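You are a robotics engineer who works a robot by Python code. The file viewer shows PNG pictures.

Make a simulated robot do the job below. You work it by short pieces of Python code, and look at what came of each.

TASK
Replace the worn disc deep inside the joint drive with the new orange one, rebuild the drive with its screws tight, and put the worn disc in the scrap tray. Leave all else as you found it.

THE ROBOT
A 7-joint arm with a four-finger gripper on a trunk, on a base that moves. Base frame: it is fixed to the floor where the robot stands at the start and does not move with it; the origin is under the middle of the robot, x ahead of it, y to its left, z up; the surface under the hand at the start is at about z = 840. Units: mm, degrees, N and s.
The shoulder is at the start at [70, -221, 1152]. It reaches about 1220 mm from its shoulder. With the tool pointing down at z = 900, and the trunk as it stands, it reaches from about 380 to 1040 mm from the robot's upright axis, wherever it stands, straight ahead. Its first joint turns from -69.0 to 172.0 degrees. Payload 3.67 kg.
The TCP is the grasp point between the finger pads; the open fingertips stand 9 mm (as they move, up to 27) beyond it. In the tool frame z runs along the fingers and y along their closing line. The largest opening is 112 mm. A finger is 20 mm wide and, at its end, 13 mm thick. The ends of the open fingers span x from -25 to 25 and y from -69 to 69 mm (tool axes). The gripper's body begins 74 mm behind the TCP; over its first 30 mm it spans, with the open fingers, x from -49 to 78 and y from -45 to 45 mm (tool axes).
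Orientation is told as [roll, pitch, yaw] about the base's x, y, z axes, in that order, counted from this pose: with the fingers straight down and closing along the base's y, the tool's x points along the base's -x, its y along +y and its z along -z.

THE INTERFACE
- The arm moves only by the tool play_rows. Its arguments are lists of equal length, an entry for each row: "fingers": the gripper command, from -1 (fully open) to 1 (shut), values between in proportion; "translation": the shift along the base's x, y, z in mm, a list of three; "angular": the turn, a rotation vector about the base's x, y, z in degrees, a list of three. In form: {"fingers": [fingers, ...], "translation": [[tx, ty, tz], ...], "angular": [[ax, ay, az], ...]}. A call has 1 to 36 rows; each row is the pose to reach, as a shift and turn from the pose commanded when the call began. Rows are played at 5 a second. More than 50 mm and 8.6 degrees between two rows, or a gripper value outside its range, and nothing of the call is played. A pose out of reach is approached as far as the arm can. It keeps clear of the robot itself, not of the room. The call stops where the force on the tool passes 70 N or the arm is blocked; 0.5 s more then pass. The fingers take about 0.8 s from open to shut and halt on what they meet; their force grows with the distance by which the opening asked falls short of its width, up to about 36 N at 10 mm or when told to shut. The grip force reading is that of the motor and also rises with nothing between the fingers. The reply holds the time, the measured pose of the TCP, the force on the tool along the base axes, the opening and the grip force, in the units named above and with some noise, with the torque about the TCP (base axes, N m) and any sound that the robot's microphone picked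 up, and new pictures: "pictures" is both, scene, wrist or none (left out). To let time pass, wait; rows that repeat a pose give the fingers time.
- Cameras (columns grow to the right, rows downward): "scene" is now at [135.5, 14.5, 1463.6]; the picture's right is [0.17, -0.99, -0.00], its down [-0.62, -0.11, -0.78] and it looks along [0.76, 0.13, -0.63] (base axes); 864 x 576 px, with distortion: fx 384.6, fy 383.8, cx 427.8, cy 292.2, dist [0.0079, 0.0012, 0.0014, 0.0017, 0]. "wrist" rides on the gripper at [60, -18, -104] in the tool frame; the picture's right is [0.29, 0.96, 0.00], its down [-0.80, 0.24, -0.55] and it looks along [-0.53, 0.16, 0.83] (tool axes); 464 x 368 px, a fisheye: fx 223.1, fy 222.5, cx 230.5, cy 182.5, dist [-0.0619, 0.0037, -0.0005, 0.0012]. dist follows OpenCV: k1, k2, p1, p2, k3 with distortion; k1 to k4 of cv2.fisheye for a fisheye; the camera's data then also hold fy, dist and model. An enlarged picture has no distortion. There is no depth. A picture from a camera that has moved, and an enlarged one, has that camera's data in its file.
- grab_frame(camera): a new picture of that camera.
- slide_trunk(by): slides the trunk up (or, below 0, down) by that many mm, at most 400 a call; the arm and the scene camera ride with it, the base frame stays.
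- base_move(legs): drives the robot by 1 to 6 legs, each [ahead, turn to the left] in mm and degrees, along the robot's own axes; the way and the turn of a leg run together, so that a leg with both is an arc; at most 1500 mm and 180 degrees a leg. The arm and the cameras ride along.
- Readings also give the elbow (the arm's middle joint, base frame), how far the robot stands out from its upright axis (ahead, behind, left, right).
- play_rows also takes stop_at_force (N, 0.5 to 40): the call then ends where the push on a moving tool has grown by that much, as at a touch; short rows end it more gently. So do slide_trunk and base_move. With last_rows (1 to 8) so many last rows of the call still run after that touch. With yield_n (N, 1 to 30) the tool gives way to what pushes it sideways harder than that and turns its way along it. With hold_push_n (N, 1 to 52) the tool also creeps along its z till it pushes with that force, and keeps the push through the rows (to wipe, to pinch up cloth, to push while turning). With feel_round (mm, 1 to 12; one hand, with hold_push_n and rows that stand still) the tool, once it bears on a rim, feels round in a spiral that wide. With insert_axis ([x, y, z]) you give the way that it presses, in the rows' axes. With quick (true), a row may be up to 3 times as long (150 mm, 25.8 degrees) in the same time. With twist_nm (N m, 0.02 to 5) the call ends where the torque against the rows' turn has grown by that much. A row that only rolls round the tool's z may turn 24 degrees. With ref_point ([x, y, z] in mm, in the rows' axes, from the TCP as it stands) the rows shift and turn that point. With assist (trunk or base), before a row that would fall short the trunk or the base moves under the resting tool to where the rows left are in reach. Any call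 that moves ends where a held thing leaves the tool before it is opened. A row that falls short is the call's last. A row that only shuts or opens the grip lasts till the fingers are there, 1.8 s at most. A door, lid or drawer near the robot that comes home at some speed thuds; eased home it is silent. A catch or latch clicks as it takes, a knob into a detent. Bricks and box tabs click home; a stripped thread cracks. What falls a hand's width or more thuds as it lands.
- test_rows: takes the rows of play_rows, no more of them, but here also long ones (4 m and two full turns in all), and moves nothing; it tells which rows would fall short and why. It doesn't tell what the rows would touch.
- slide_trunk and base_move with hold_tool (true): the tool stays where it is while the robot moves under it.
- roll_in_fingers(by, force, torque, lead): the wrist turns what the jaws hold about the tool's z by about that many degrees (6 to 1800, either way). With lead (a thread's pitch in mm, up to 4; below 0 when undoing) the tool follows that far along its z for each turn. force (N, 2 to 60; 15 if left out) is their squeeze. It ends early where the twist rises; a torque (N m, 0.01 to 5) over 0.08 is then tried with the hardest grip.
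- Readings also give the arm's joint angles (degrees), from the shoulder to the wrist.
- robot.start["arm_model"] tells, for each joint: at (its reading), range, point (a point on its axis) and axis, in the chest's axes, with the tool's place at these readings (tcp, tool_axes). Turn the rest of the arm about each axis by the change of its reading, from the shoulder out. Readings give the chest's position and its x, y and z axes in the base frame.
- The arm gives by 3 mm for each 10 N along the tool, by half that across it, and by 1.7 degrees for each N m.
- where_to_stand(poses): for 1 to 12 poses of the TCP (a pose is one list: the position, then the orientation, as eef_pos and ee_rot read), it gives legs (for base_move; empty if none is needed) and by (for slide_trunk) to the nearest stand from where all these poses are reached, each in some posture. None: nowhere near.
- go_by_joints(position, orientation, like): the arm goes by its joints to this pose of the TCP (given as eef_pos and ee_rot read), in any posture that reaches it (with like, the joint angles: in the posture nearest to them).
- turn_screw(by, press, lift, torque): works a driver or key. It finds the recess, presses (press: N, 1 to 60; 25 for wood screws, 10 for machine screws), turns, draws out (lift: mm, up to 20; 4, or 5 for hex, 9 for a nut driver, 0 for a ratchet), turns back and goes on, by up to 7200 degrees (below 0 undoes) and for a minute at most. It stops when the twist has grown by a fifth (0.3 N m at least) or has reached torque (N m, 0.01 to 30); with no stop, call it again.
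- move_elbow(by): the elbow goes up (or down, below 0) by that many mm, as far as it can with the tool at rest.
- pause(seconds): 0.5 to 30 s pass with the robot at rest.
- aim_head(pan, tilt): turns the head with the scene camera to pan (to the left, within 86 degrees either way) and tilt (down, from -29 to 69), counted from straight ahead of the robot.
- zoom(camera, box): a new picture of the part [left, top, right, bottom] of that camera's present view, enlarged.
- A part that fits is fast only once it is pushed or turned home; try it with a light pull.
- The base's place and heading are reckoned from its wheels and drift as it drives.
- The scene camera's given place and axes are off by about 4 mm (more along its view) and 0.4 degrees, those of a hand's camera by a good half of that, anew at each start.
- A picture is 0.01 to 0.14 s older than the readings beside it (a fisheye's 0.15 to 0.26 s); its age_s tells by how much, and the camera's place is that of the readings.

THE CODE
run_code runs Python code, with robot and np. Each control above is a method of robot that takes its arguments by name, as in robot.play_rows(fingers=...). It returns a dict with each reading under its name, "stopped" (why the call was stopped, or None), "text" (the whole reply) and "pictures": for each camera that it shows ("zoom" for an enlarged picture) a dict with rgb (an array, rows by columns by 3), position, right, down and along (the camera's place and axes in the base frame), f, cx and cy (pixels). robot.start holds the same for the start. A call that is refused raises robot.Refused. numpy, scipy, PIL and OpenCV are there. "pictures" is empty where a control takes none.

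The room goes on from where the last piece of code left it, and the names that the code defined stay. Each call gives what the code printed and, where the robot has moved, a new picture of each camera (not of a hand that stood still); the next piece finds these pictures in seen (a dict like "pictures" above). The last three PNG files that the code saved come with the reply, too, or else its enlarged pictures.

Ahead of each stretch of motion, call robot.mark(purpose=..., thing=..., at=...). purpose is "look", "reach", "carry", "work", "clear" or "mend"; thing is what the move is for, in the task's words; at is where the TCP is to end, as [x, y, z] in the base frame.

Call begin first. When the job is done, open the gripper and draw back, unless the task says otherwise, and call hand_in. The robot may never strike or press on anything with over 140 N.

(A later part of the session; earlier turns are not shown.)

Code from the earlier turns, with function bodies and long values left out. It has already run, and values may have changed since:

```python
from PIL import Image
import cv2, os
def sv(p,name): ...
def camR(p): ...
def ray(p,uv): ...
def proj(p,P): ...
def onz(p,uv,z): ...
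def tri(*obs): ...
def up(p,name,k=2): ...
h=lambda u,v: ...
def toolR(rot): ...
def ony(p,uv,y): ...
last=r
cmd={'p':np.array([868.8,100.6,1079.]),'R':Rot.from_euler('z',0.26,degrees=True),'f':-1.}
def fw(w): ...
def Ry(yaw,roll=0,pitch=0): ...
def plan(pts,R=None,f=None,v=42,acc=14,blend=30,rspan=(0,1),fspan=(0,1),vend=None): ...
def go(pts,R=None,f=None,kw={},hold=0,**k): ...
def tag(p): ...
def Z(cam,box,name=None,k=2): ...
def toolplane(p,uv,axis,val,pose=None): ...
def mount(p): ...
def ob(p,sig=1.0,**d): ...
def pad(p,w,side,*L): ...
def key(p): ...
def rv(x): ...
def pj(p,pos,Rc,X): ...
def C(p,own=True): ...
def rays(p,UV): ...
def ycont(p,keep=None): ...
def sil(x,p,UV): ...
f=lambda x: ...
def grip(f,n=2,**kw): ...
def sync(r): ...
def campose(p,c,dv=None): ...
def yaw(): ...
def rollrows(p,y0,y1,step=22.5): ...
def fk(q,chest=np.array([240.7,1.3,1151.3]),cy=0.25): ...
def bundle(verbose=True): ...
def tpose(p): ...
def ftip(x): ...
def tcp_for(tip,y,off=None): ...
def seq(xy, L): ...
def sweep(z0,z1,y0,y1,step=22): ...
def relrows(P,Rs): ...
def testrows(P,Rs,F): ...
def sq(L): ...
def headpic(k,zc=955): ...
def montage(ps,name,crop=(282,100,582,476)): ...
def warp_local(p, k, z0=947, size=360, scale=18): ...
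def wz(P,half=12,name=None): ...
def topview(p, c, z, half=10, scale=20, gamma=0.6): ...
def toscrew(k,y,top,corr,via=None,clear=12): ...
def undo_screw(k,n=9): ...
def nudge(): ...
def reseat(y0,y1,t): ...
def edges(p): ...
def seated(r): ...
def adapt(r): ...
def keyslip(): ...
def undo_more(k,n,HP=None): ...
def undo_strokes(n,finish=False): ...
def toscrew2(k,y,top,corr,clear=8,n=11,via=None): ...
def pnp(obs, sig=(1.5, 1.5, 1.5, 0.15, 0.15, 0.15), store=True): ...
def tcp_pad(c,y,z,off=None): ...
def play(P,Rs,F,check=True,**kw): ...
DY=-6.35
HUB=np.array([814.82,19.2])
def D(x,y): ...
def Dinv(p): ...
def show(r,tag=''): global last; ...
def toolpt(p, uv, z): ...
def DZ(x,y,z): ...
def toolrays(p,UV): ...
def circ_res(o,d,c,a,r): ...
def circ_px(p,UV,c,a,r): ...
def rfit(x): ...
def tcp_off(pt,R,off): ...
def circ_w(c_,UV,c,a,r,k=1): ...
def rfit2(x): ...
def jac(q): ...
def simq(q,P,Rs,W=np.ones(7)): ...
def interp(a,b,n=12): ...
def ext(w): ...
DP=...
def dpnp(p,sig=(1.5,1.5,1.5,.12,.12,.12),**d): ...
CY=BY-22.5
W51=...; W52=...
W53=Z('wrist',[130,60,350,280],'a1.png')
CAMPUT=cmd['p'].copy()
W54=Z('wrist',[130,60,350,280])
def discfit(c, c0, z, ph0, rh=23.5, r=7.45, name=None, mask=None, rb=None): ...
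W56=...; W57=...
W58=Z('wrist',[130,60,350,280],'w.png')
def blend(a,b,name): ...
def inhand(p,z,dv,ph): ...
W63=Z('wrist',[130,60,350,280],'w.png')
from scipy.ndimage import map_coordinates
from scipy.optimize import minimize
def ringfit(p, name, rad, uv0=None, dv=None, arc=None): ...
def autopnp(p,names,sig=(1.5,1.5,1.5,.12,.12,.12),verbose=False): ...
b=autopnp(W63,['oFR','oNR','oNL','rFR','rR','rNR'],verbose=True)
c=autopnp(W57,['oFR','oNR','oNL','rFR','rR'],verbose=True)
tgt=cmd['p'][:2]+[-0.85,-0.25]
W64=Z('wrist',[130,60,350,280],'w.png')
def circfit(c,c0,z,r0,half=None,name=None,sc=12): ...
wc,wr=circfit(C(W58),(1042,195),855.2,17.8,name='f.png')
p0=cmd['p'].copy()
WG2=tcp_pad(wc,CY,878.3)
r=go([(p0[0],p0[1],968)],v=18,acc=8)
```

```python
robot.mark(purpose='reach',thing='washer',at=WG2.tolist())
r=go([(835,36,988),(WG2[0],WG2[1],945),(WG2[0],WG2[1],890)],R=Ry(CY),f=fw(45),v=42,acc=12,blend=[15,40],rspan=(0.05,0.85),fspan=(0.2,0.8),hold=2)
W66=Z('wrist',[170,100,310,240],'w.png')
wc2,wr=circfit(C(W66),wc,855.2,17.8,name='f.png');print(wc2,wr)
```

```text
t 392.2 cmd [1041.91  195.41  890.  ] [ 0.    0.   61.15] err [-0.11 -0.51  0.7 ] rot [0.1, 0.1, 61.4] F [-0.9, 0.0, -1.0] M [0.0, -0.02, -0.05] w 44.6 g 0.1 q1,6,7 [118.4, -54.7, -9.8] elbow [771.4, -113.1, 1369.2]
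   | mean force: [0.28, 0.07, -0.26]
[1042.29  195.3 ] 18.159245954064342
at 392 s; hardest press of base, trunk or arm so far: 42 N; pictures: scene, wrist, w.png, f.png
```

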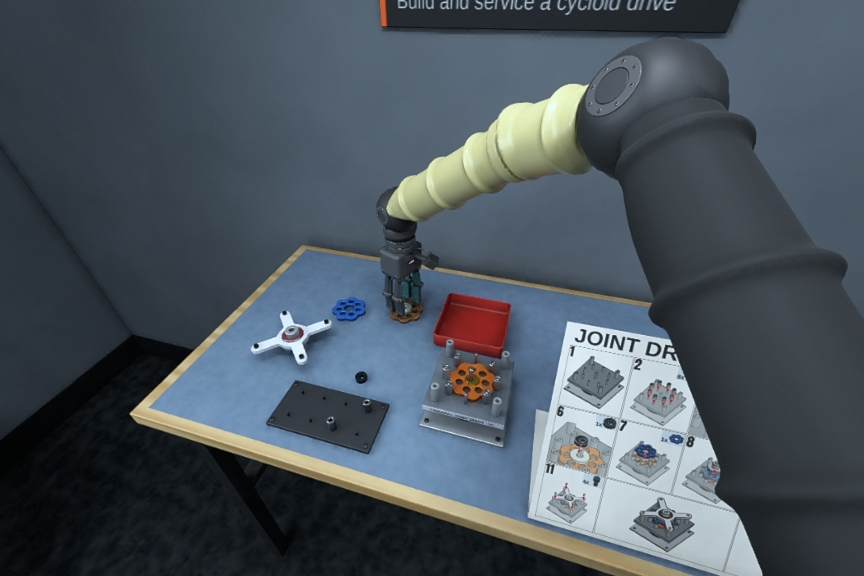

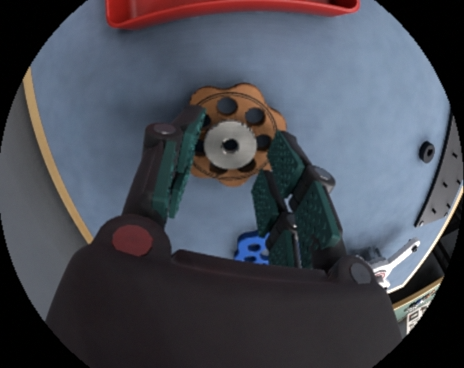

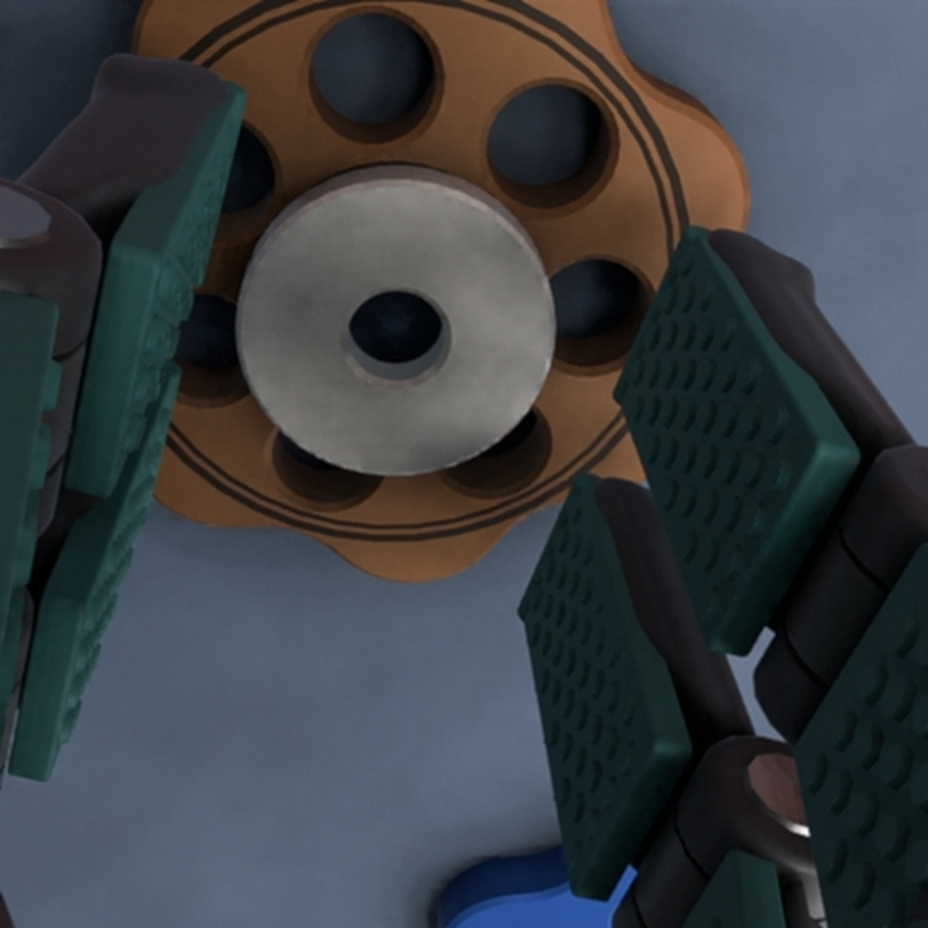

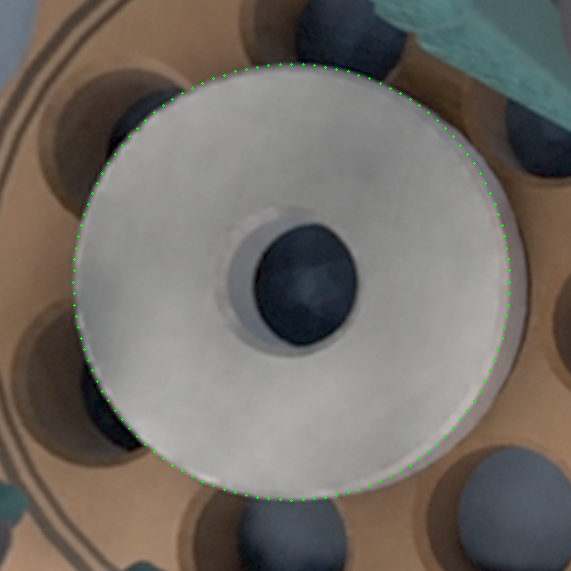

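```python
WG2=tcp_pad((wc+wc2)/2,CY,878.0)
r=go([WG2],v=4,acc=3,kw=dict(stop_at_force=3))
r=grip(fw(25),4)
W67=Z('wrist',[170,100,310,240],'w.png')
print(circfit(C(W67),wc,855.2,17.8,name='f.png'))
```

```text
t 393.7 cmd [1042.05  195.16  878.  ] [ 0.    0.   61.15] err [-0.15  0.84  0.3 ] rot [0.1, 0.1, 61.4] F [0.5, -0.2, 0.6] M [0.0, 0.04, 0.03] w 44.5 g 0.1 q1,6,7 [117.6, -54.0, -9.7] elbow [777.4, -109.4, 1358.7]
t 394.8 cmd [1042.05  195.16  878.  ] [ 0.    0.   61.15] err [-0.05  0.74  0.1 ] rot [0.2, 0.1, 60.9] F [-0.1, 0.9, 0.2] M [-0.04, 0.02, 0.01] w 33.6 g 28.7 q1,6,7 [117.6, -53.9, -9.3] elbow [776.2, -107.7, 1360.1]
   | mean force: [-0.16, 0.11, 0.14]
(array([1042.36,  196.04]), np.float64(17.759578255566023))
at 395 s; hardest press of base, trunk or arm so far: 42 N; pictures: scene, wrist, w.png, f.png
```

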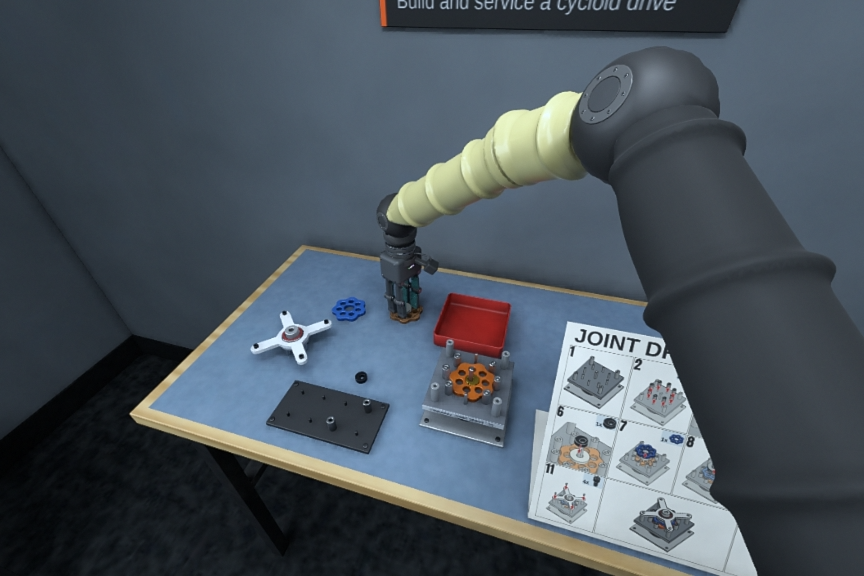

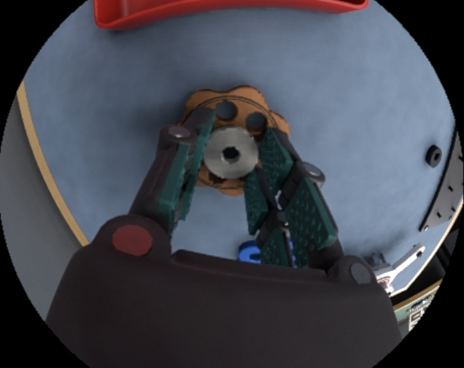

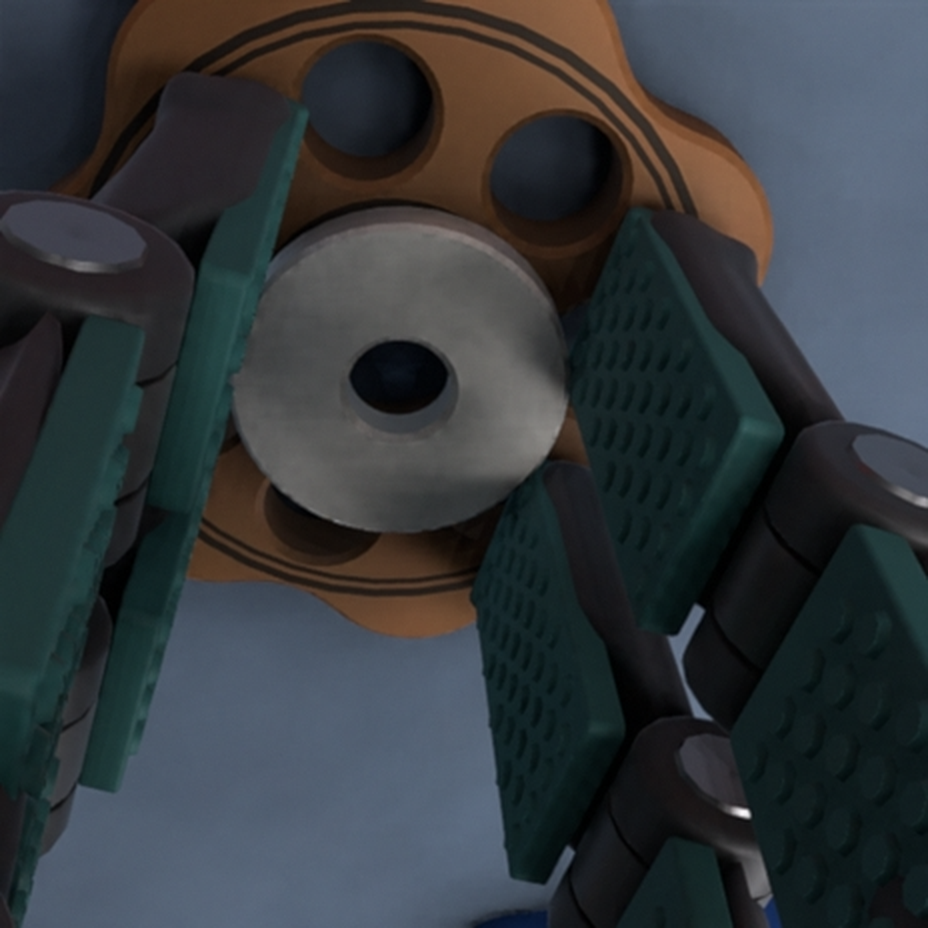

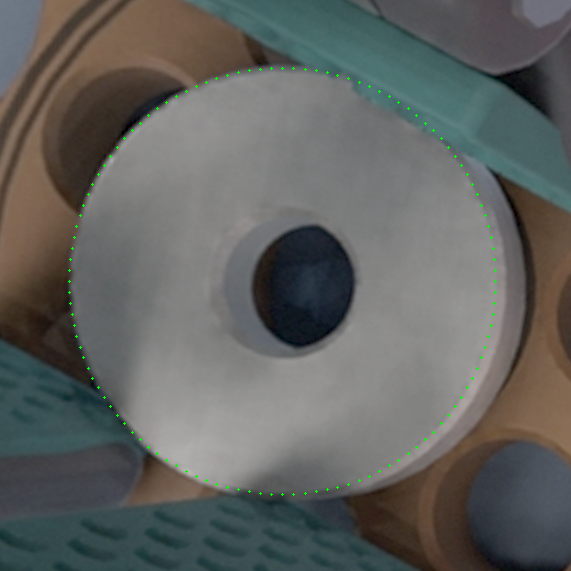

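```python
WOFF=np.array([0.2,0.55])
t0=HUB-WOFF
robot.mark(purpose='carry',thing='washer',at=[t0[0],t0[1],938])
r=go([(WG2[0],WG2[1],930),(900,85,995),(t0[0],t0[1],995),(t0[0],t0[1],975)],v=42,acc=12,blend=[35,40,16],hold=3)
W68=Z('wrist',[130,60,350,280],'w.png')
W69=Z('wrist',[205,125,260,180],'w2.png')
```

```text
t 397.9 cmd [814.62  18.65 975.  ] [ 0.    0.   61.15] err [ 0.08 -0.25 -1.  ] rot [0.2, 0.1, 60.9] F [-0.2, 0.2, -0.6] M [-0.03, 0.01, -0.01] w 33.1 g 21.2 q1,6,7 [144.1, -39.0, 0.4] elbow [639.4, -253.6, 1552.8]
   | mean force: [-0.02, 0.23, -0.04]
at 398 s; hardest press of base, trunk or arm so far: 42 N; pictures: scene, wrist, w.png, w2.png
```

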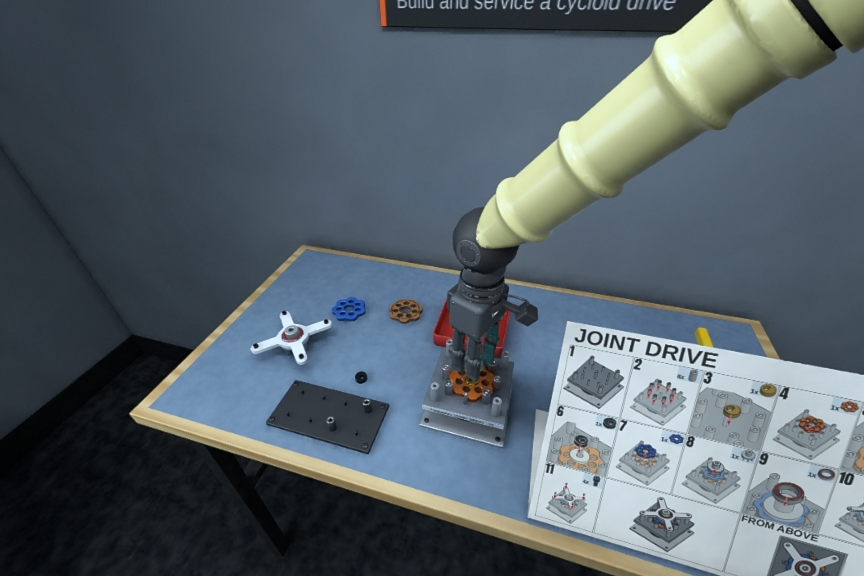

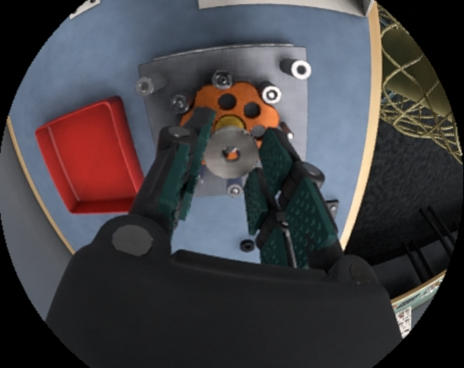

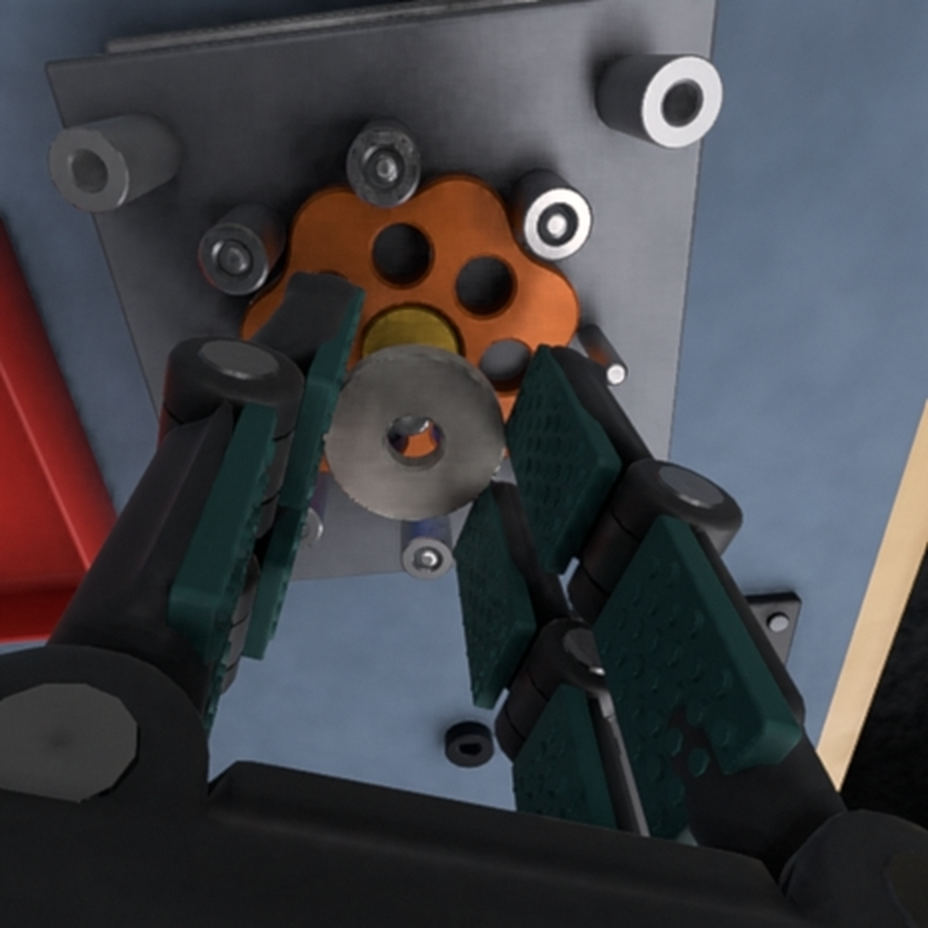

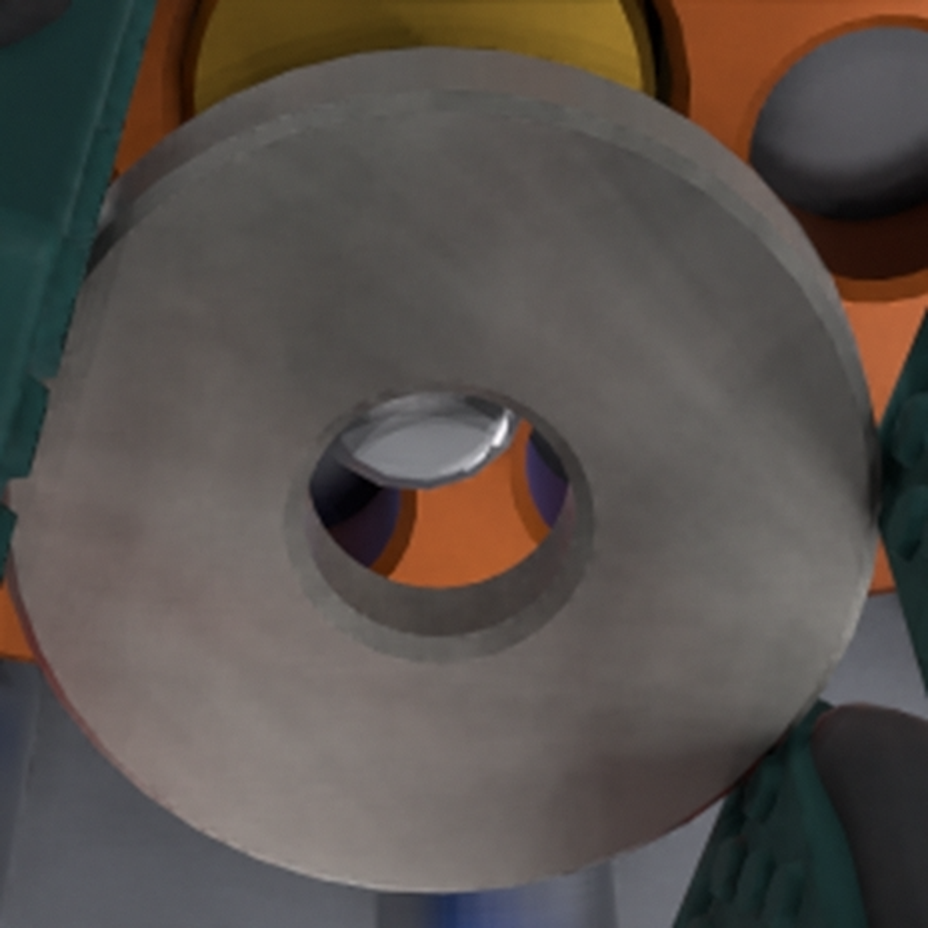

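```python
b=dpnp(W68,oFR=(89,169),oNR=(682,101),rFR=(231,259),rR=(384,168),rNR=(557,224),rL=(427,559));print(cmd['p']+b[:3])
c=C(W69);zt=cmd['p'][2]+b[2]
for dz in (-22,-23,-24):
    print(dz,circfit(c,HUB,zt+dz,6.2,half=10,sc=30),circfit(c,HUB,zt+dz-.5,18,half=22,sc=20))
im=topview(c,HUB,zt-22.8,half=22,scale=20)
for r_ in (6.2,18): cv2.circle(im,(440,440),int(r_*20),(0,255,0),1)
Image.fromarray(im).save('f.png')
im=topview(c,HUB,942,half=10,scale=40)
for r_ in (4.2,5): cv2.circle(im,(400,400),int(r_*40),(0,255,0),1)
Image.fromarray(im).save('f2.png')
```

```text
pnp [-1.01  0.13  0.   -0.06  0.02 -0.12] rms px 0.5009101686796292
[813.61  18.78 975.  ]
-22 (array([813.8 ,  19.22]), np.float64(6.313968588839759)) (array([813.8 ,  19.19]), np.float64(18.044384492169065))
-23 (array([813.65,  20.04]), np.float64(6.033973584228439)) (array([814.17,  20.  ]), np.float64(17.850263074018777))
-24 (array([813.62,  20.3 ]), np.float64(6.096837356045496)) (array([814.27,  20.49]), np.float64(17.988028521801567))
at 398 s; hardest press of base, trunk or arm so far: 42 N; pictures: f.png, f2.png
```

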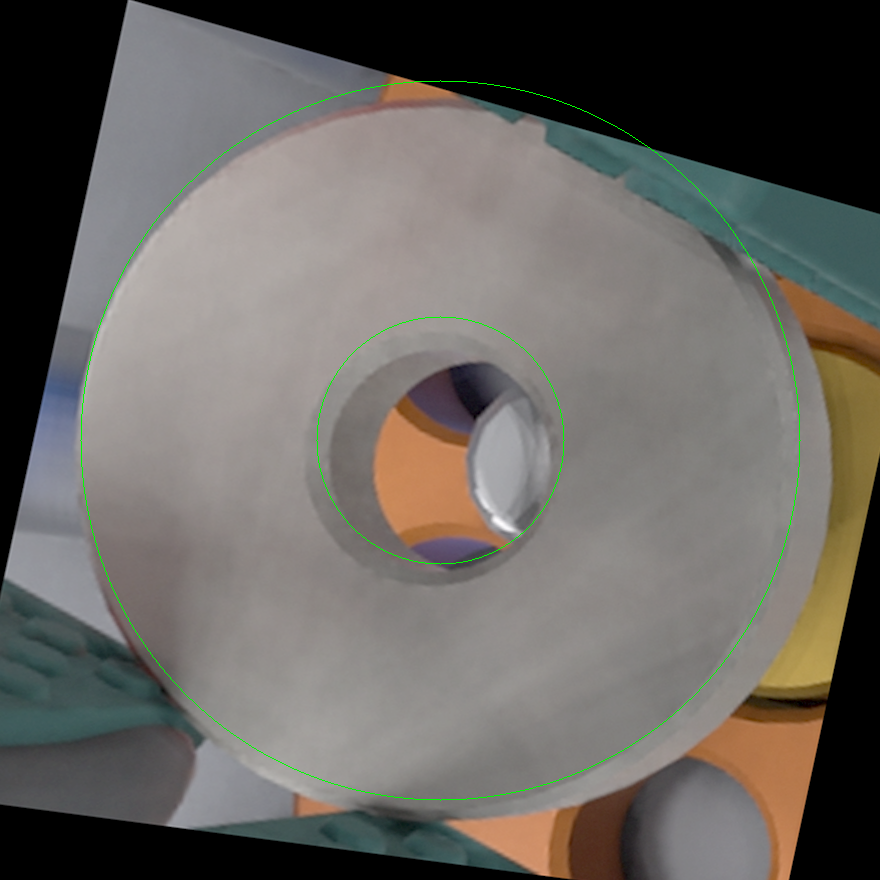

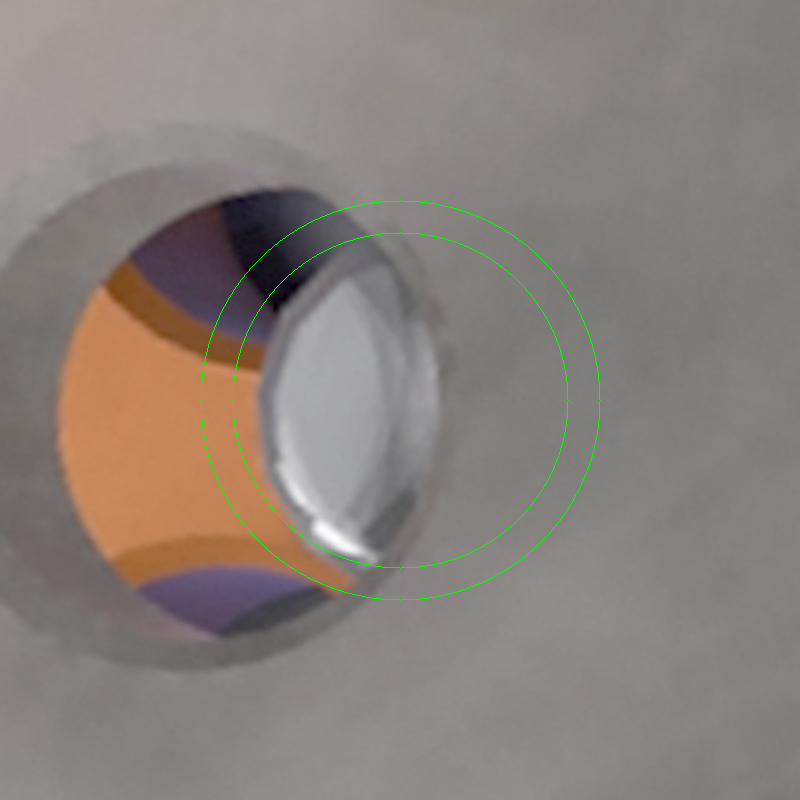

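```python
tgt=cmd['p'][:2]+[1.0,-0.5]
r=go([(tgt[0],tgt[1],973),(tgt[0],tgt[1],936.8)],v=4,acc=1.5,blend=1,kw=dict(stop_at_force=3.5))
r=robot.pause(seconds=0.5);show(r)
W70=Z('wrist',[130,60,350,280],'w.png')
```

```text
t 399.6 cmd [815.62  18.15 965.1 ] [ 0.    0.   61.15] err [-0.32  0.25  0.  ] rot [0.2, 0.1, 60.9] F [-0.1, 0.6, -0.4] M [-0.01, 0.0, 0.0] w 33.1 g 21.6 q1,6,7 [143.5, -38.1, 0.5] elbow [645.3, -251.6, 1549.8]
   | stopped in row 6: the force on the tool changed by as much as was asked; the commanded pose now lies on the row's line, as far along as the tool got
t 400.1 cmd [815.62  18.15 965.1 ] [ 0.    0.   61.15] err [-0.22  0.45  0.  ] rot [0.2, 0.1, 60.9] F [-0.3, 0.0, -0.3] M [-0.02, 0.03, -0.01] w 33.1 g 22.1 q1,6,7 [143.5, -38.1, 0.5] elbow [644.3, -249.0, 1549.0]
   | mean force: [-0.16, -0.04, 0.06]
at 400 s; hardest press of base, trunk or arm so far: 42 N; pictures: scene, wrist, w.png
```

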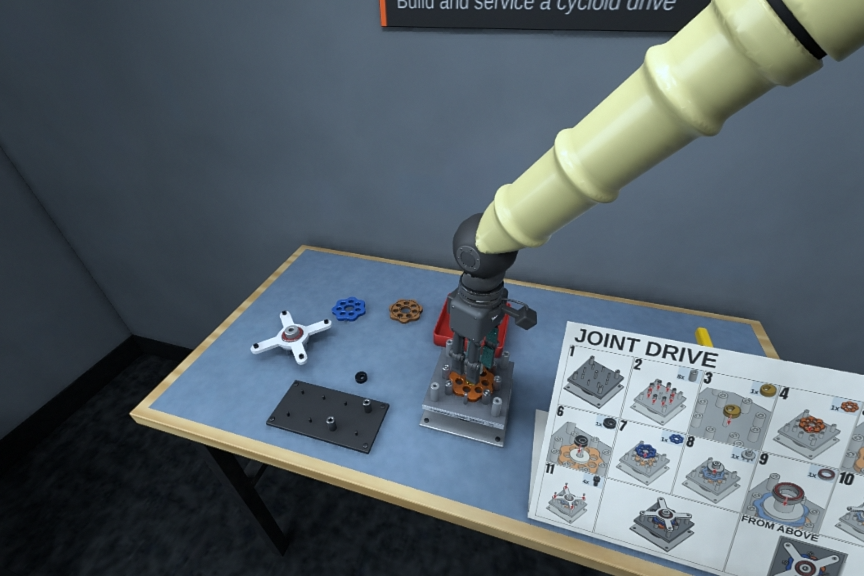

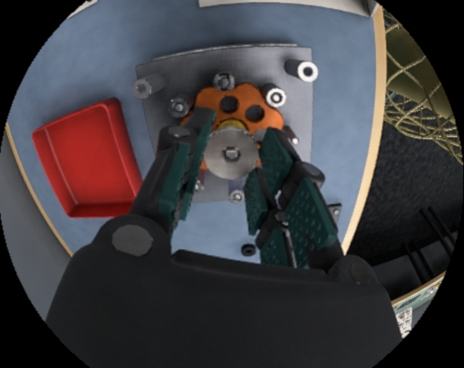

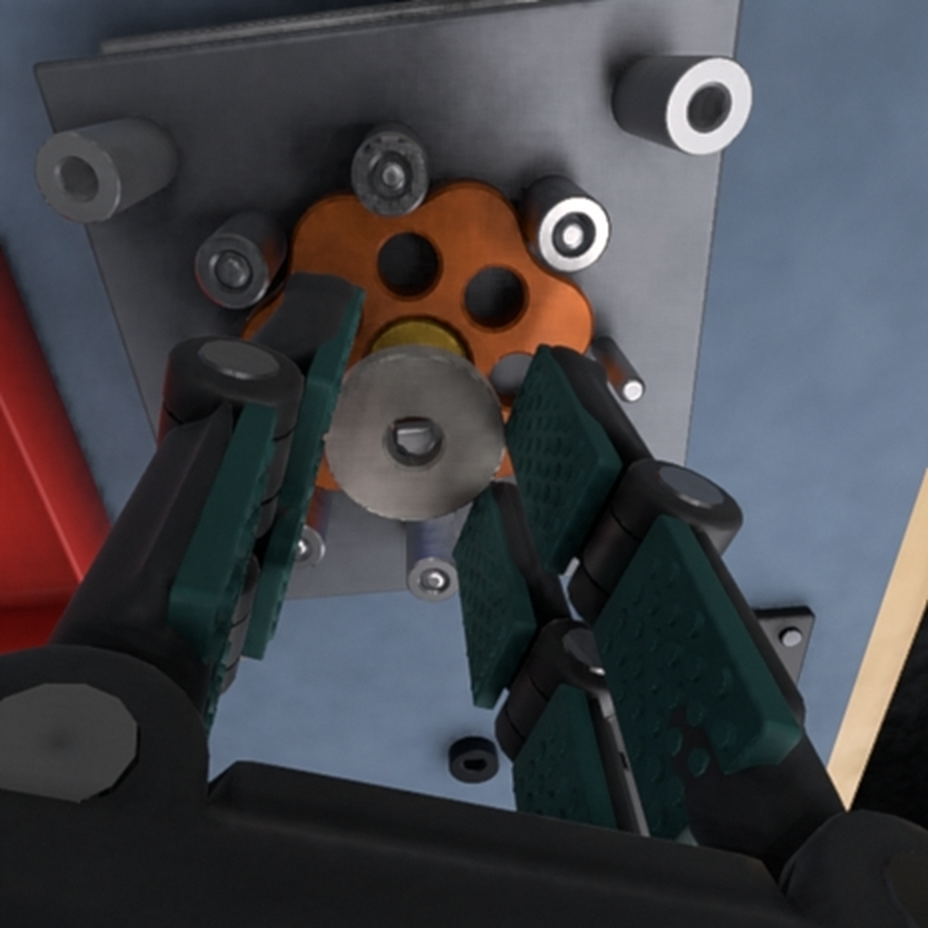

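```python
b=dpnp(W70,oFR=(79,176),oNR=(708,106),rFR=(231,268),rR=(390,174),rNR=(573,235),rL=(433,579));print(cmd['p']+b[:3])
r=go([(tgt[0],tgt[1],936.8)],v=4,acc=2,kw=dict(stop_at_force=5))
r=robot.pause(seconds=0.5);show(r)
W71=Z('wrist',[130,60,350,280],'w.png')
```

```text
pnp [-0.65  0.22  1.47 -0.06 -0.02 -0.01] rms px 0.46229753203950963
[814.97  18.37 966.57]
t 401.2 cmd [815.62  18.15 965.8 ] [ 0.    0.   61.15] err [-0.52  0.05  0.  ] rot [0.3, 0.1, 60.9] F [-1.9, 1.5, 0.6] M [0.04, 0.06, -0.01] w 33.1 g 21.2 q1,6,7 [143.4, -37.9, 0.4] elbow [641.9, -252.2, 1548.7]
   | stopped in row 3: the force on the tool changed by as much as was asked; the commanded pose now lies on the row's line, as far along as the tool got
t 401.7 cmd [815.62  18.15 965.8 ] [ 0.    0.   61.15] err [-0.42  0.05  0.  ] rot [0.3, 0.1, 60.9] F [-1.0, 1.6, 0.3] M [0.05, 0.04, 0.02] w 33.1 g 21.8 q1,6,7 [143.4, -37.9, 0.4] elbow [641.9, -252.2, 1548.7]
   | mean force: [-1.32, 1.89, -0.56]
at 402 s; hardest press of base, trunk or arm so far: 42 N; pictures: scene, wrist, w.png
```

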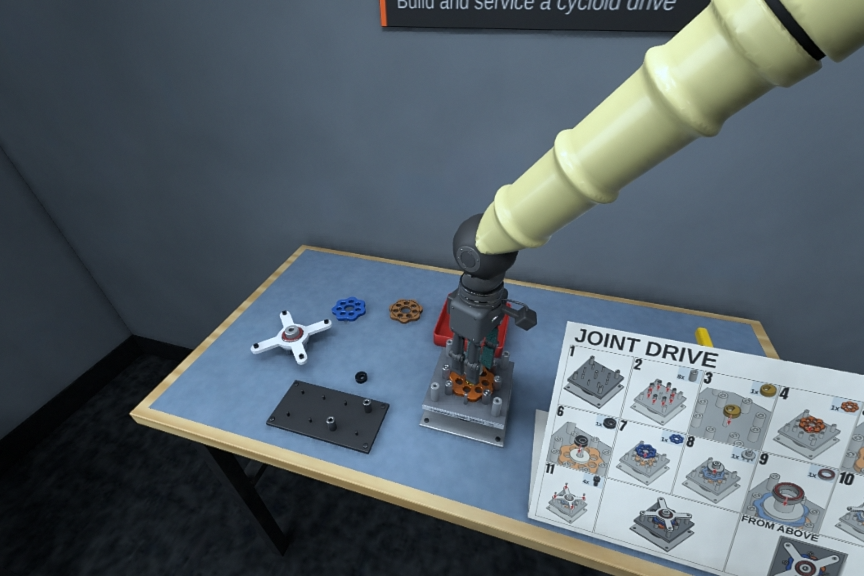

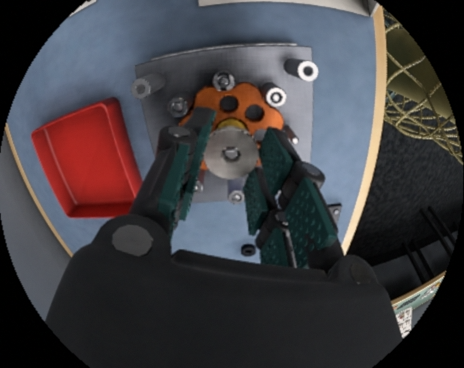

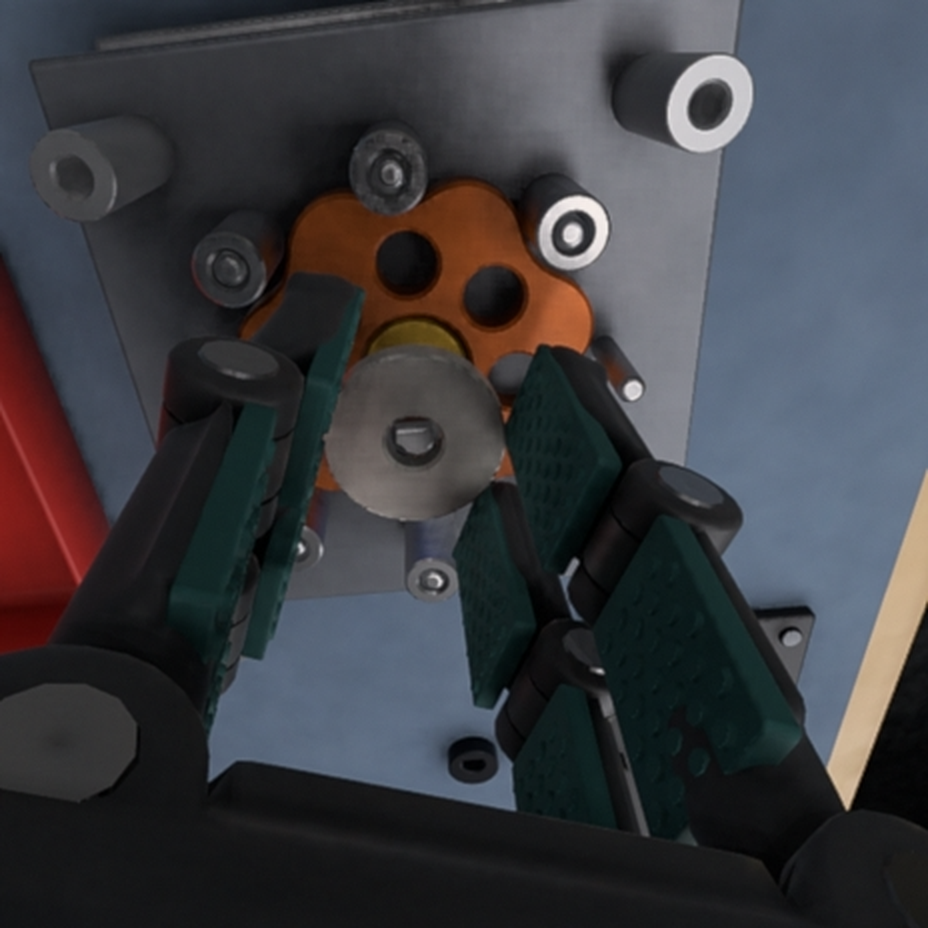

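```python
b=dpnp(W71,oFR=(74,174),oNR=(709,104),rFR=(228,267),rR=(389,173),rNR=(572,233),rL=(432,580));print(cmd['p']+b[:3])
W72=Z('wrist',[213,138,251,176],'w2.png')
c=C(W72);zt=cmd['p'][2]+b[2]
im=topview(c,HUB,zt-22.8,half=10,scale=40,gamma=.7)
for r_ in (6.2,): cv2.circle(im,(400,400),int(r_*40),(0,255,0),1)
Image.fromarray(im).save('f.png')
print(last['text'])
```

```text
pnp [-0.86  0.65 -0.14 -0.04 -0.01  0.01] rms px 0.3498853513731897
[814.76  18.8  965.66]
time_s: 401.7
eef_pos: [815.2, 18.2, 965.8]
ee_rot: [0.3, 0.1, 60.9]
contact_force: [-1.0, 1.6, 0.3]
mean force: [-1.32, 1.89, -0.56]
moment: [0.05, 0.04, 0.02]
width: 33.1
grasp_force: 21.8
joint angles: [143.4, 5.5, 34.9, 120.6, -40.7, -37.9, 0.4]
elbow: [641.9, -252.2, 1548.7]
trunk travel left (down, up): [-598.0, 242.0]
robot x, y, heading: [242.4, 1.6, 0.1]
stands out: [641.0, 280.0, 300.0, 340.0]
chest position: [241.5, 1.3, 1150.2]
chest axes: [[1.0, 0.0042, -0.0001], [-0.0042, 1.0, 0.0001], [0.0001, -0.0001, 1.0]]
head pan, tilt: [9.8, 39.2]
hardest press of base, trunk or arm so far: 42 N
at 402 s; hardest press of base, trunk or arm so far: 42 N; pictures: w2.png, f.png
```

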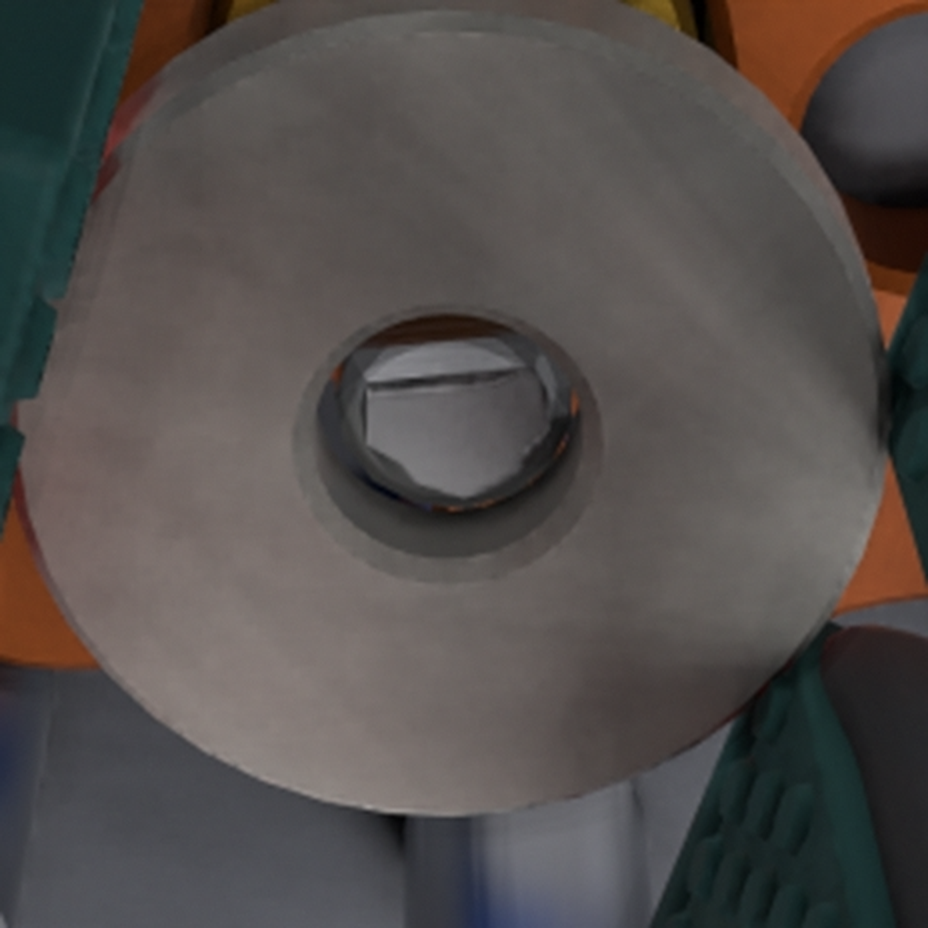

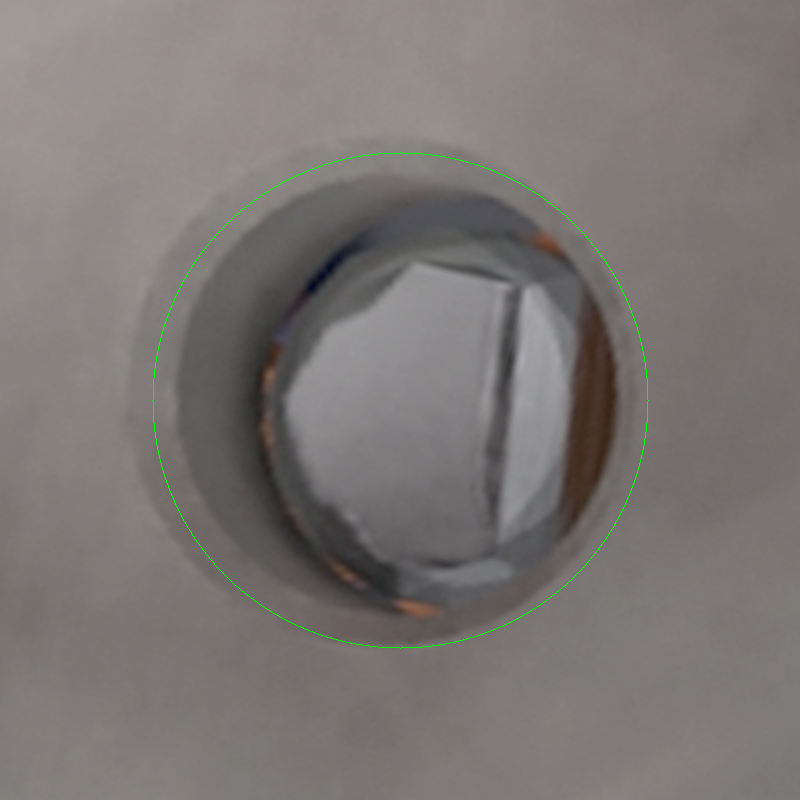

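```python
tgt=cmd['p'][:2]+[-0.45,0.5]
r=go([(tgt[0],tgt[1],965.5),(tgt[0],tgt[1],936.8)],v=4,acc=1.0,blend=.3,kw=dict(stop_at_force=7))
r=robot.pause(seconds=0.5);show(r)
W71=Z('wrist',[130,60,350,280],'w.png')
```

```text
t 404.2 cmd [815.17  18.65 936.8 ] [ 0.    0.   61.15] err [ 0.73 -0.65  0.3 ] rot [0.2, 0.1, 60.9] F [-1.1, 1.8, 3.3] M [-0.01, 0.06, 0.01] w 33.1 g 21.7 q1,6,7 [141.7, -34.9, 1.3] elbow [657.0, -232.3, 1538.4]
t 404.8 cmd [815.17  18.65 936.8 ] [ 0.    0.   61.15] err [ 0.73 -0.65  0.3 ] rot [0.2, 0.2, 60.9] F [0.1, 0.9, 3.5] M [-0.02, 0.04, 0.01] w 33.1 g 22.0 q1,6,7 [141.7, -34.9, 1.3] elbow [657.0, -232.3, 1538.4]
   | mean force: [-0.28, 0.79, 3.77]
at 405 s; hardest press of base, trunk or arm so far: 42 N; pictures: scene, wrist, w.png
```

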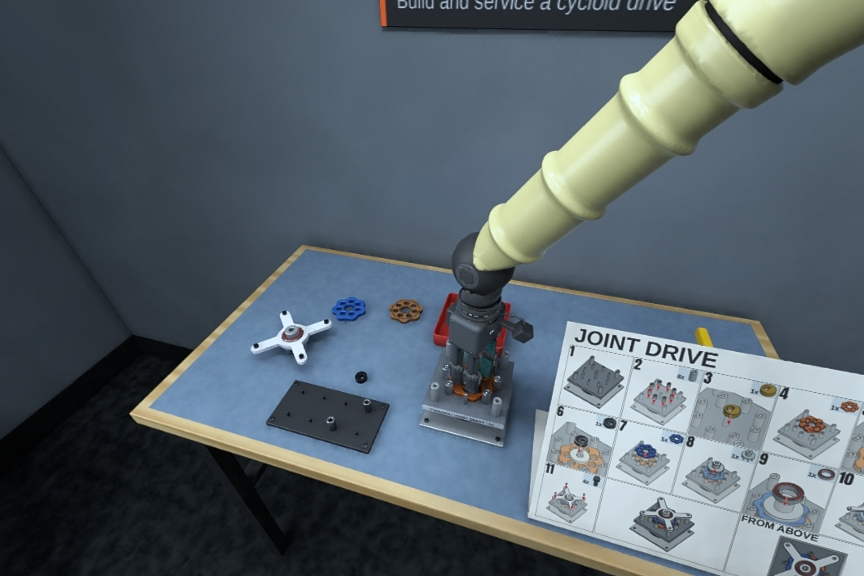

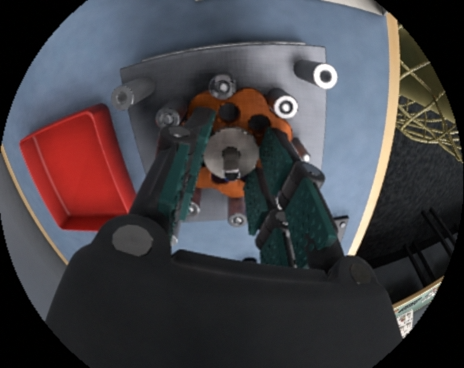

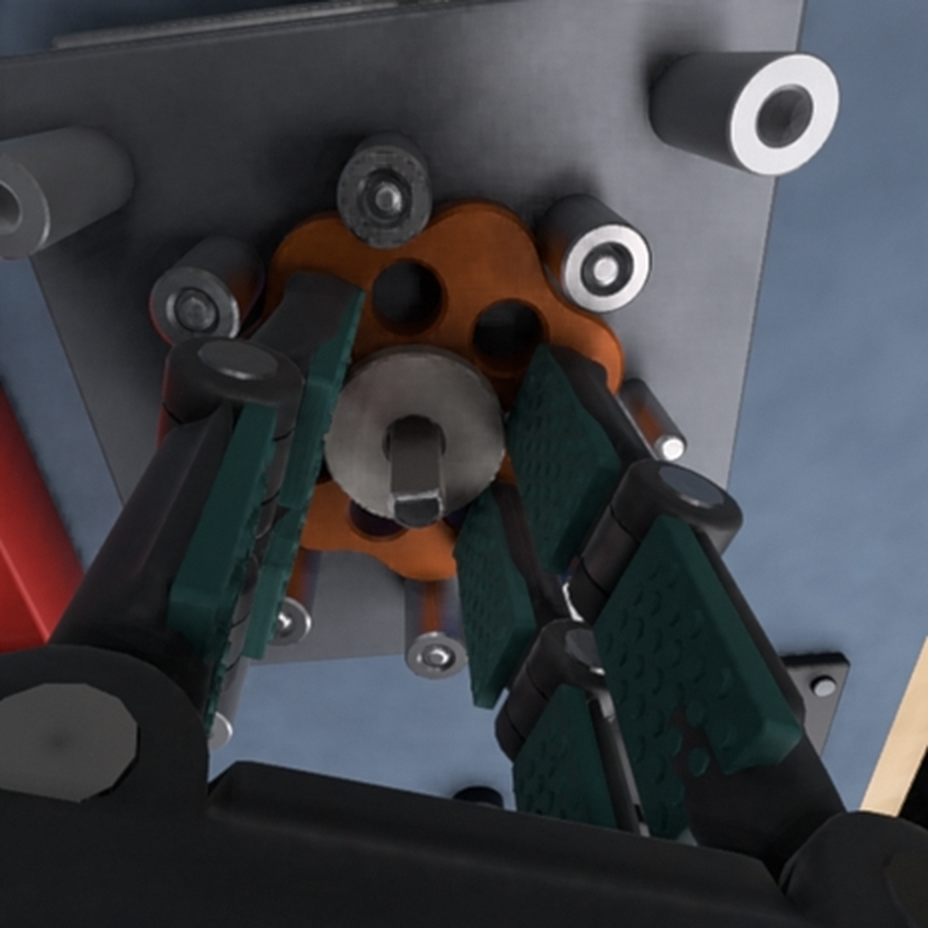

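```python
robot.mark(purpose='clear',thing='washer',at=[815.2,18.6,985])
p0=cmd['p'].copy()
r=play([p0+[0,0,.7],p0+[0,0,1.4]],[cmd['R']]*2,[fw(39.5)]*2)
robot.mark(purpose='reach',thing='black cam',at=list(CAMPUT))
r=go([(p0[0],p0[1],992),(828,150,985),(CAMPUT[0],CAMPUT[1],935),(CAMPUT[0],CAMPUT[1],884)],f=fw(32),v=36,acc=9,blend=[18,40,30],fspan=(0.35,0.7),hold=3)
W73=Z('wrist',[190,115,275,200],'w.png')
for k_,w in (('51',W51),('52',W52),('53',W53),('54',W54)): print(k_,w['cmd'][0],w['rgb'].shape,w['f'])
up(W53,'w53.png',2)
```

```text
t 405.7 cmd [815.17  18.65 938.2 ] [ 0.    0.   61.15] err [ 0.83 -0.15 -1.4 ] rot [0.2, 0.2, 60.9] F [-0.4, -0.4, 0.0] M [-0.03, 0.0, 0.01] w 39.4 g 0.0 q1,6,7 [141.7, -34.9, 1.3] elbow [658.4, -231.2, 1538.3]
t 409.2 cmd [832. 235. 884.] [ 0.    0.   61.15] err [ 0.9  0.4 -0.5] rot [0.1, 0.0, 61.1] F [0.1, 0.0, 0.1] M [0.0, 0.02, -0.03] w 32.2 g 0.1 q1,6,7 [132.1, -38.8, 7.7] elbow [697.3, -58.5, 1461.7]
   | mean force: [0.22, -0.12, -0.2]
51 [815.64  21.62 943.58] (464, 464, 3) 360.3
52 [815.64  21.62 981.58] (464, 464, 3) 360.3
53 [832.  235.  869.7] (464, 464, 3) 360.3
54 [832.  235.  869.7] (464, 464, 3) 360.3
at 409 s; hardest press of base, trunk or arm so far: 42 N; pictures: scene, wrist, w.png, w53.png
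```

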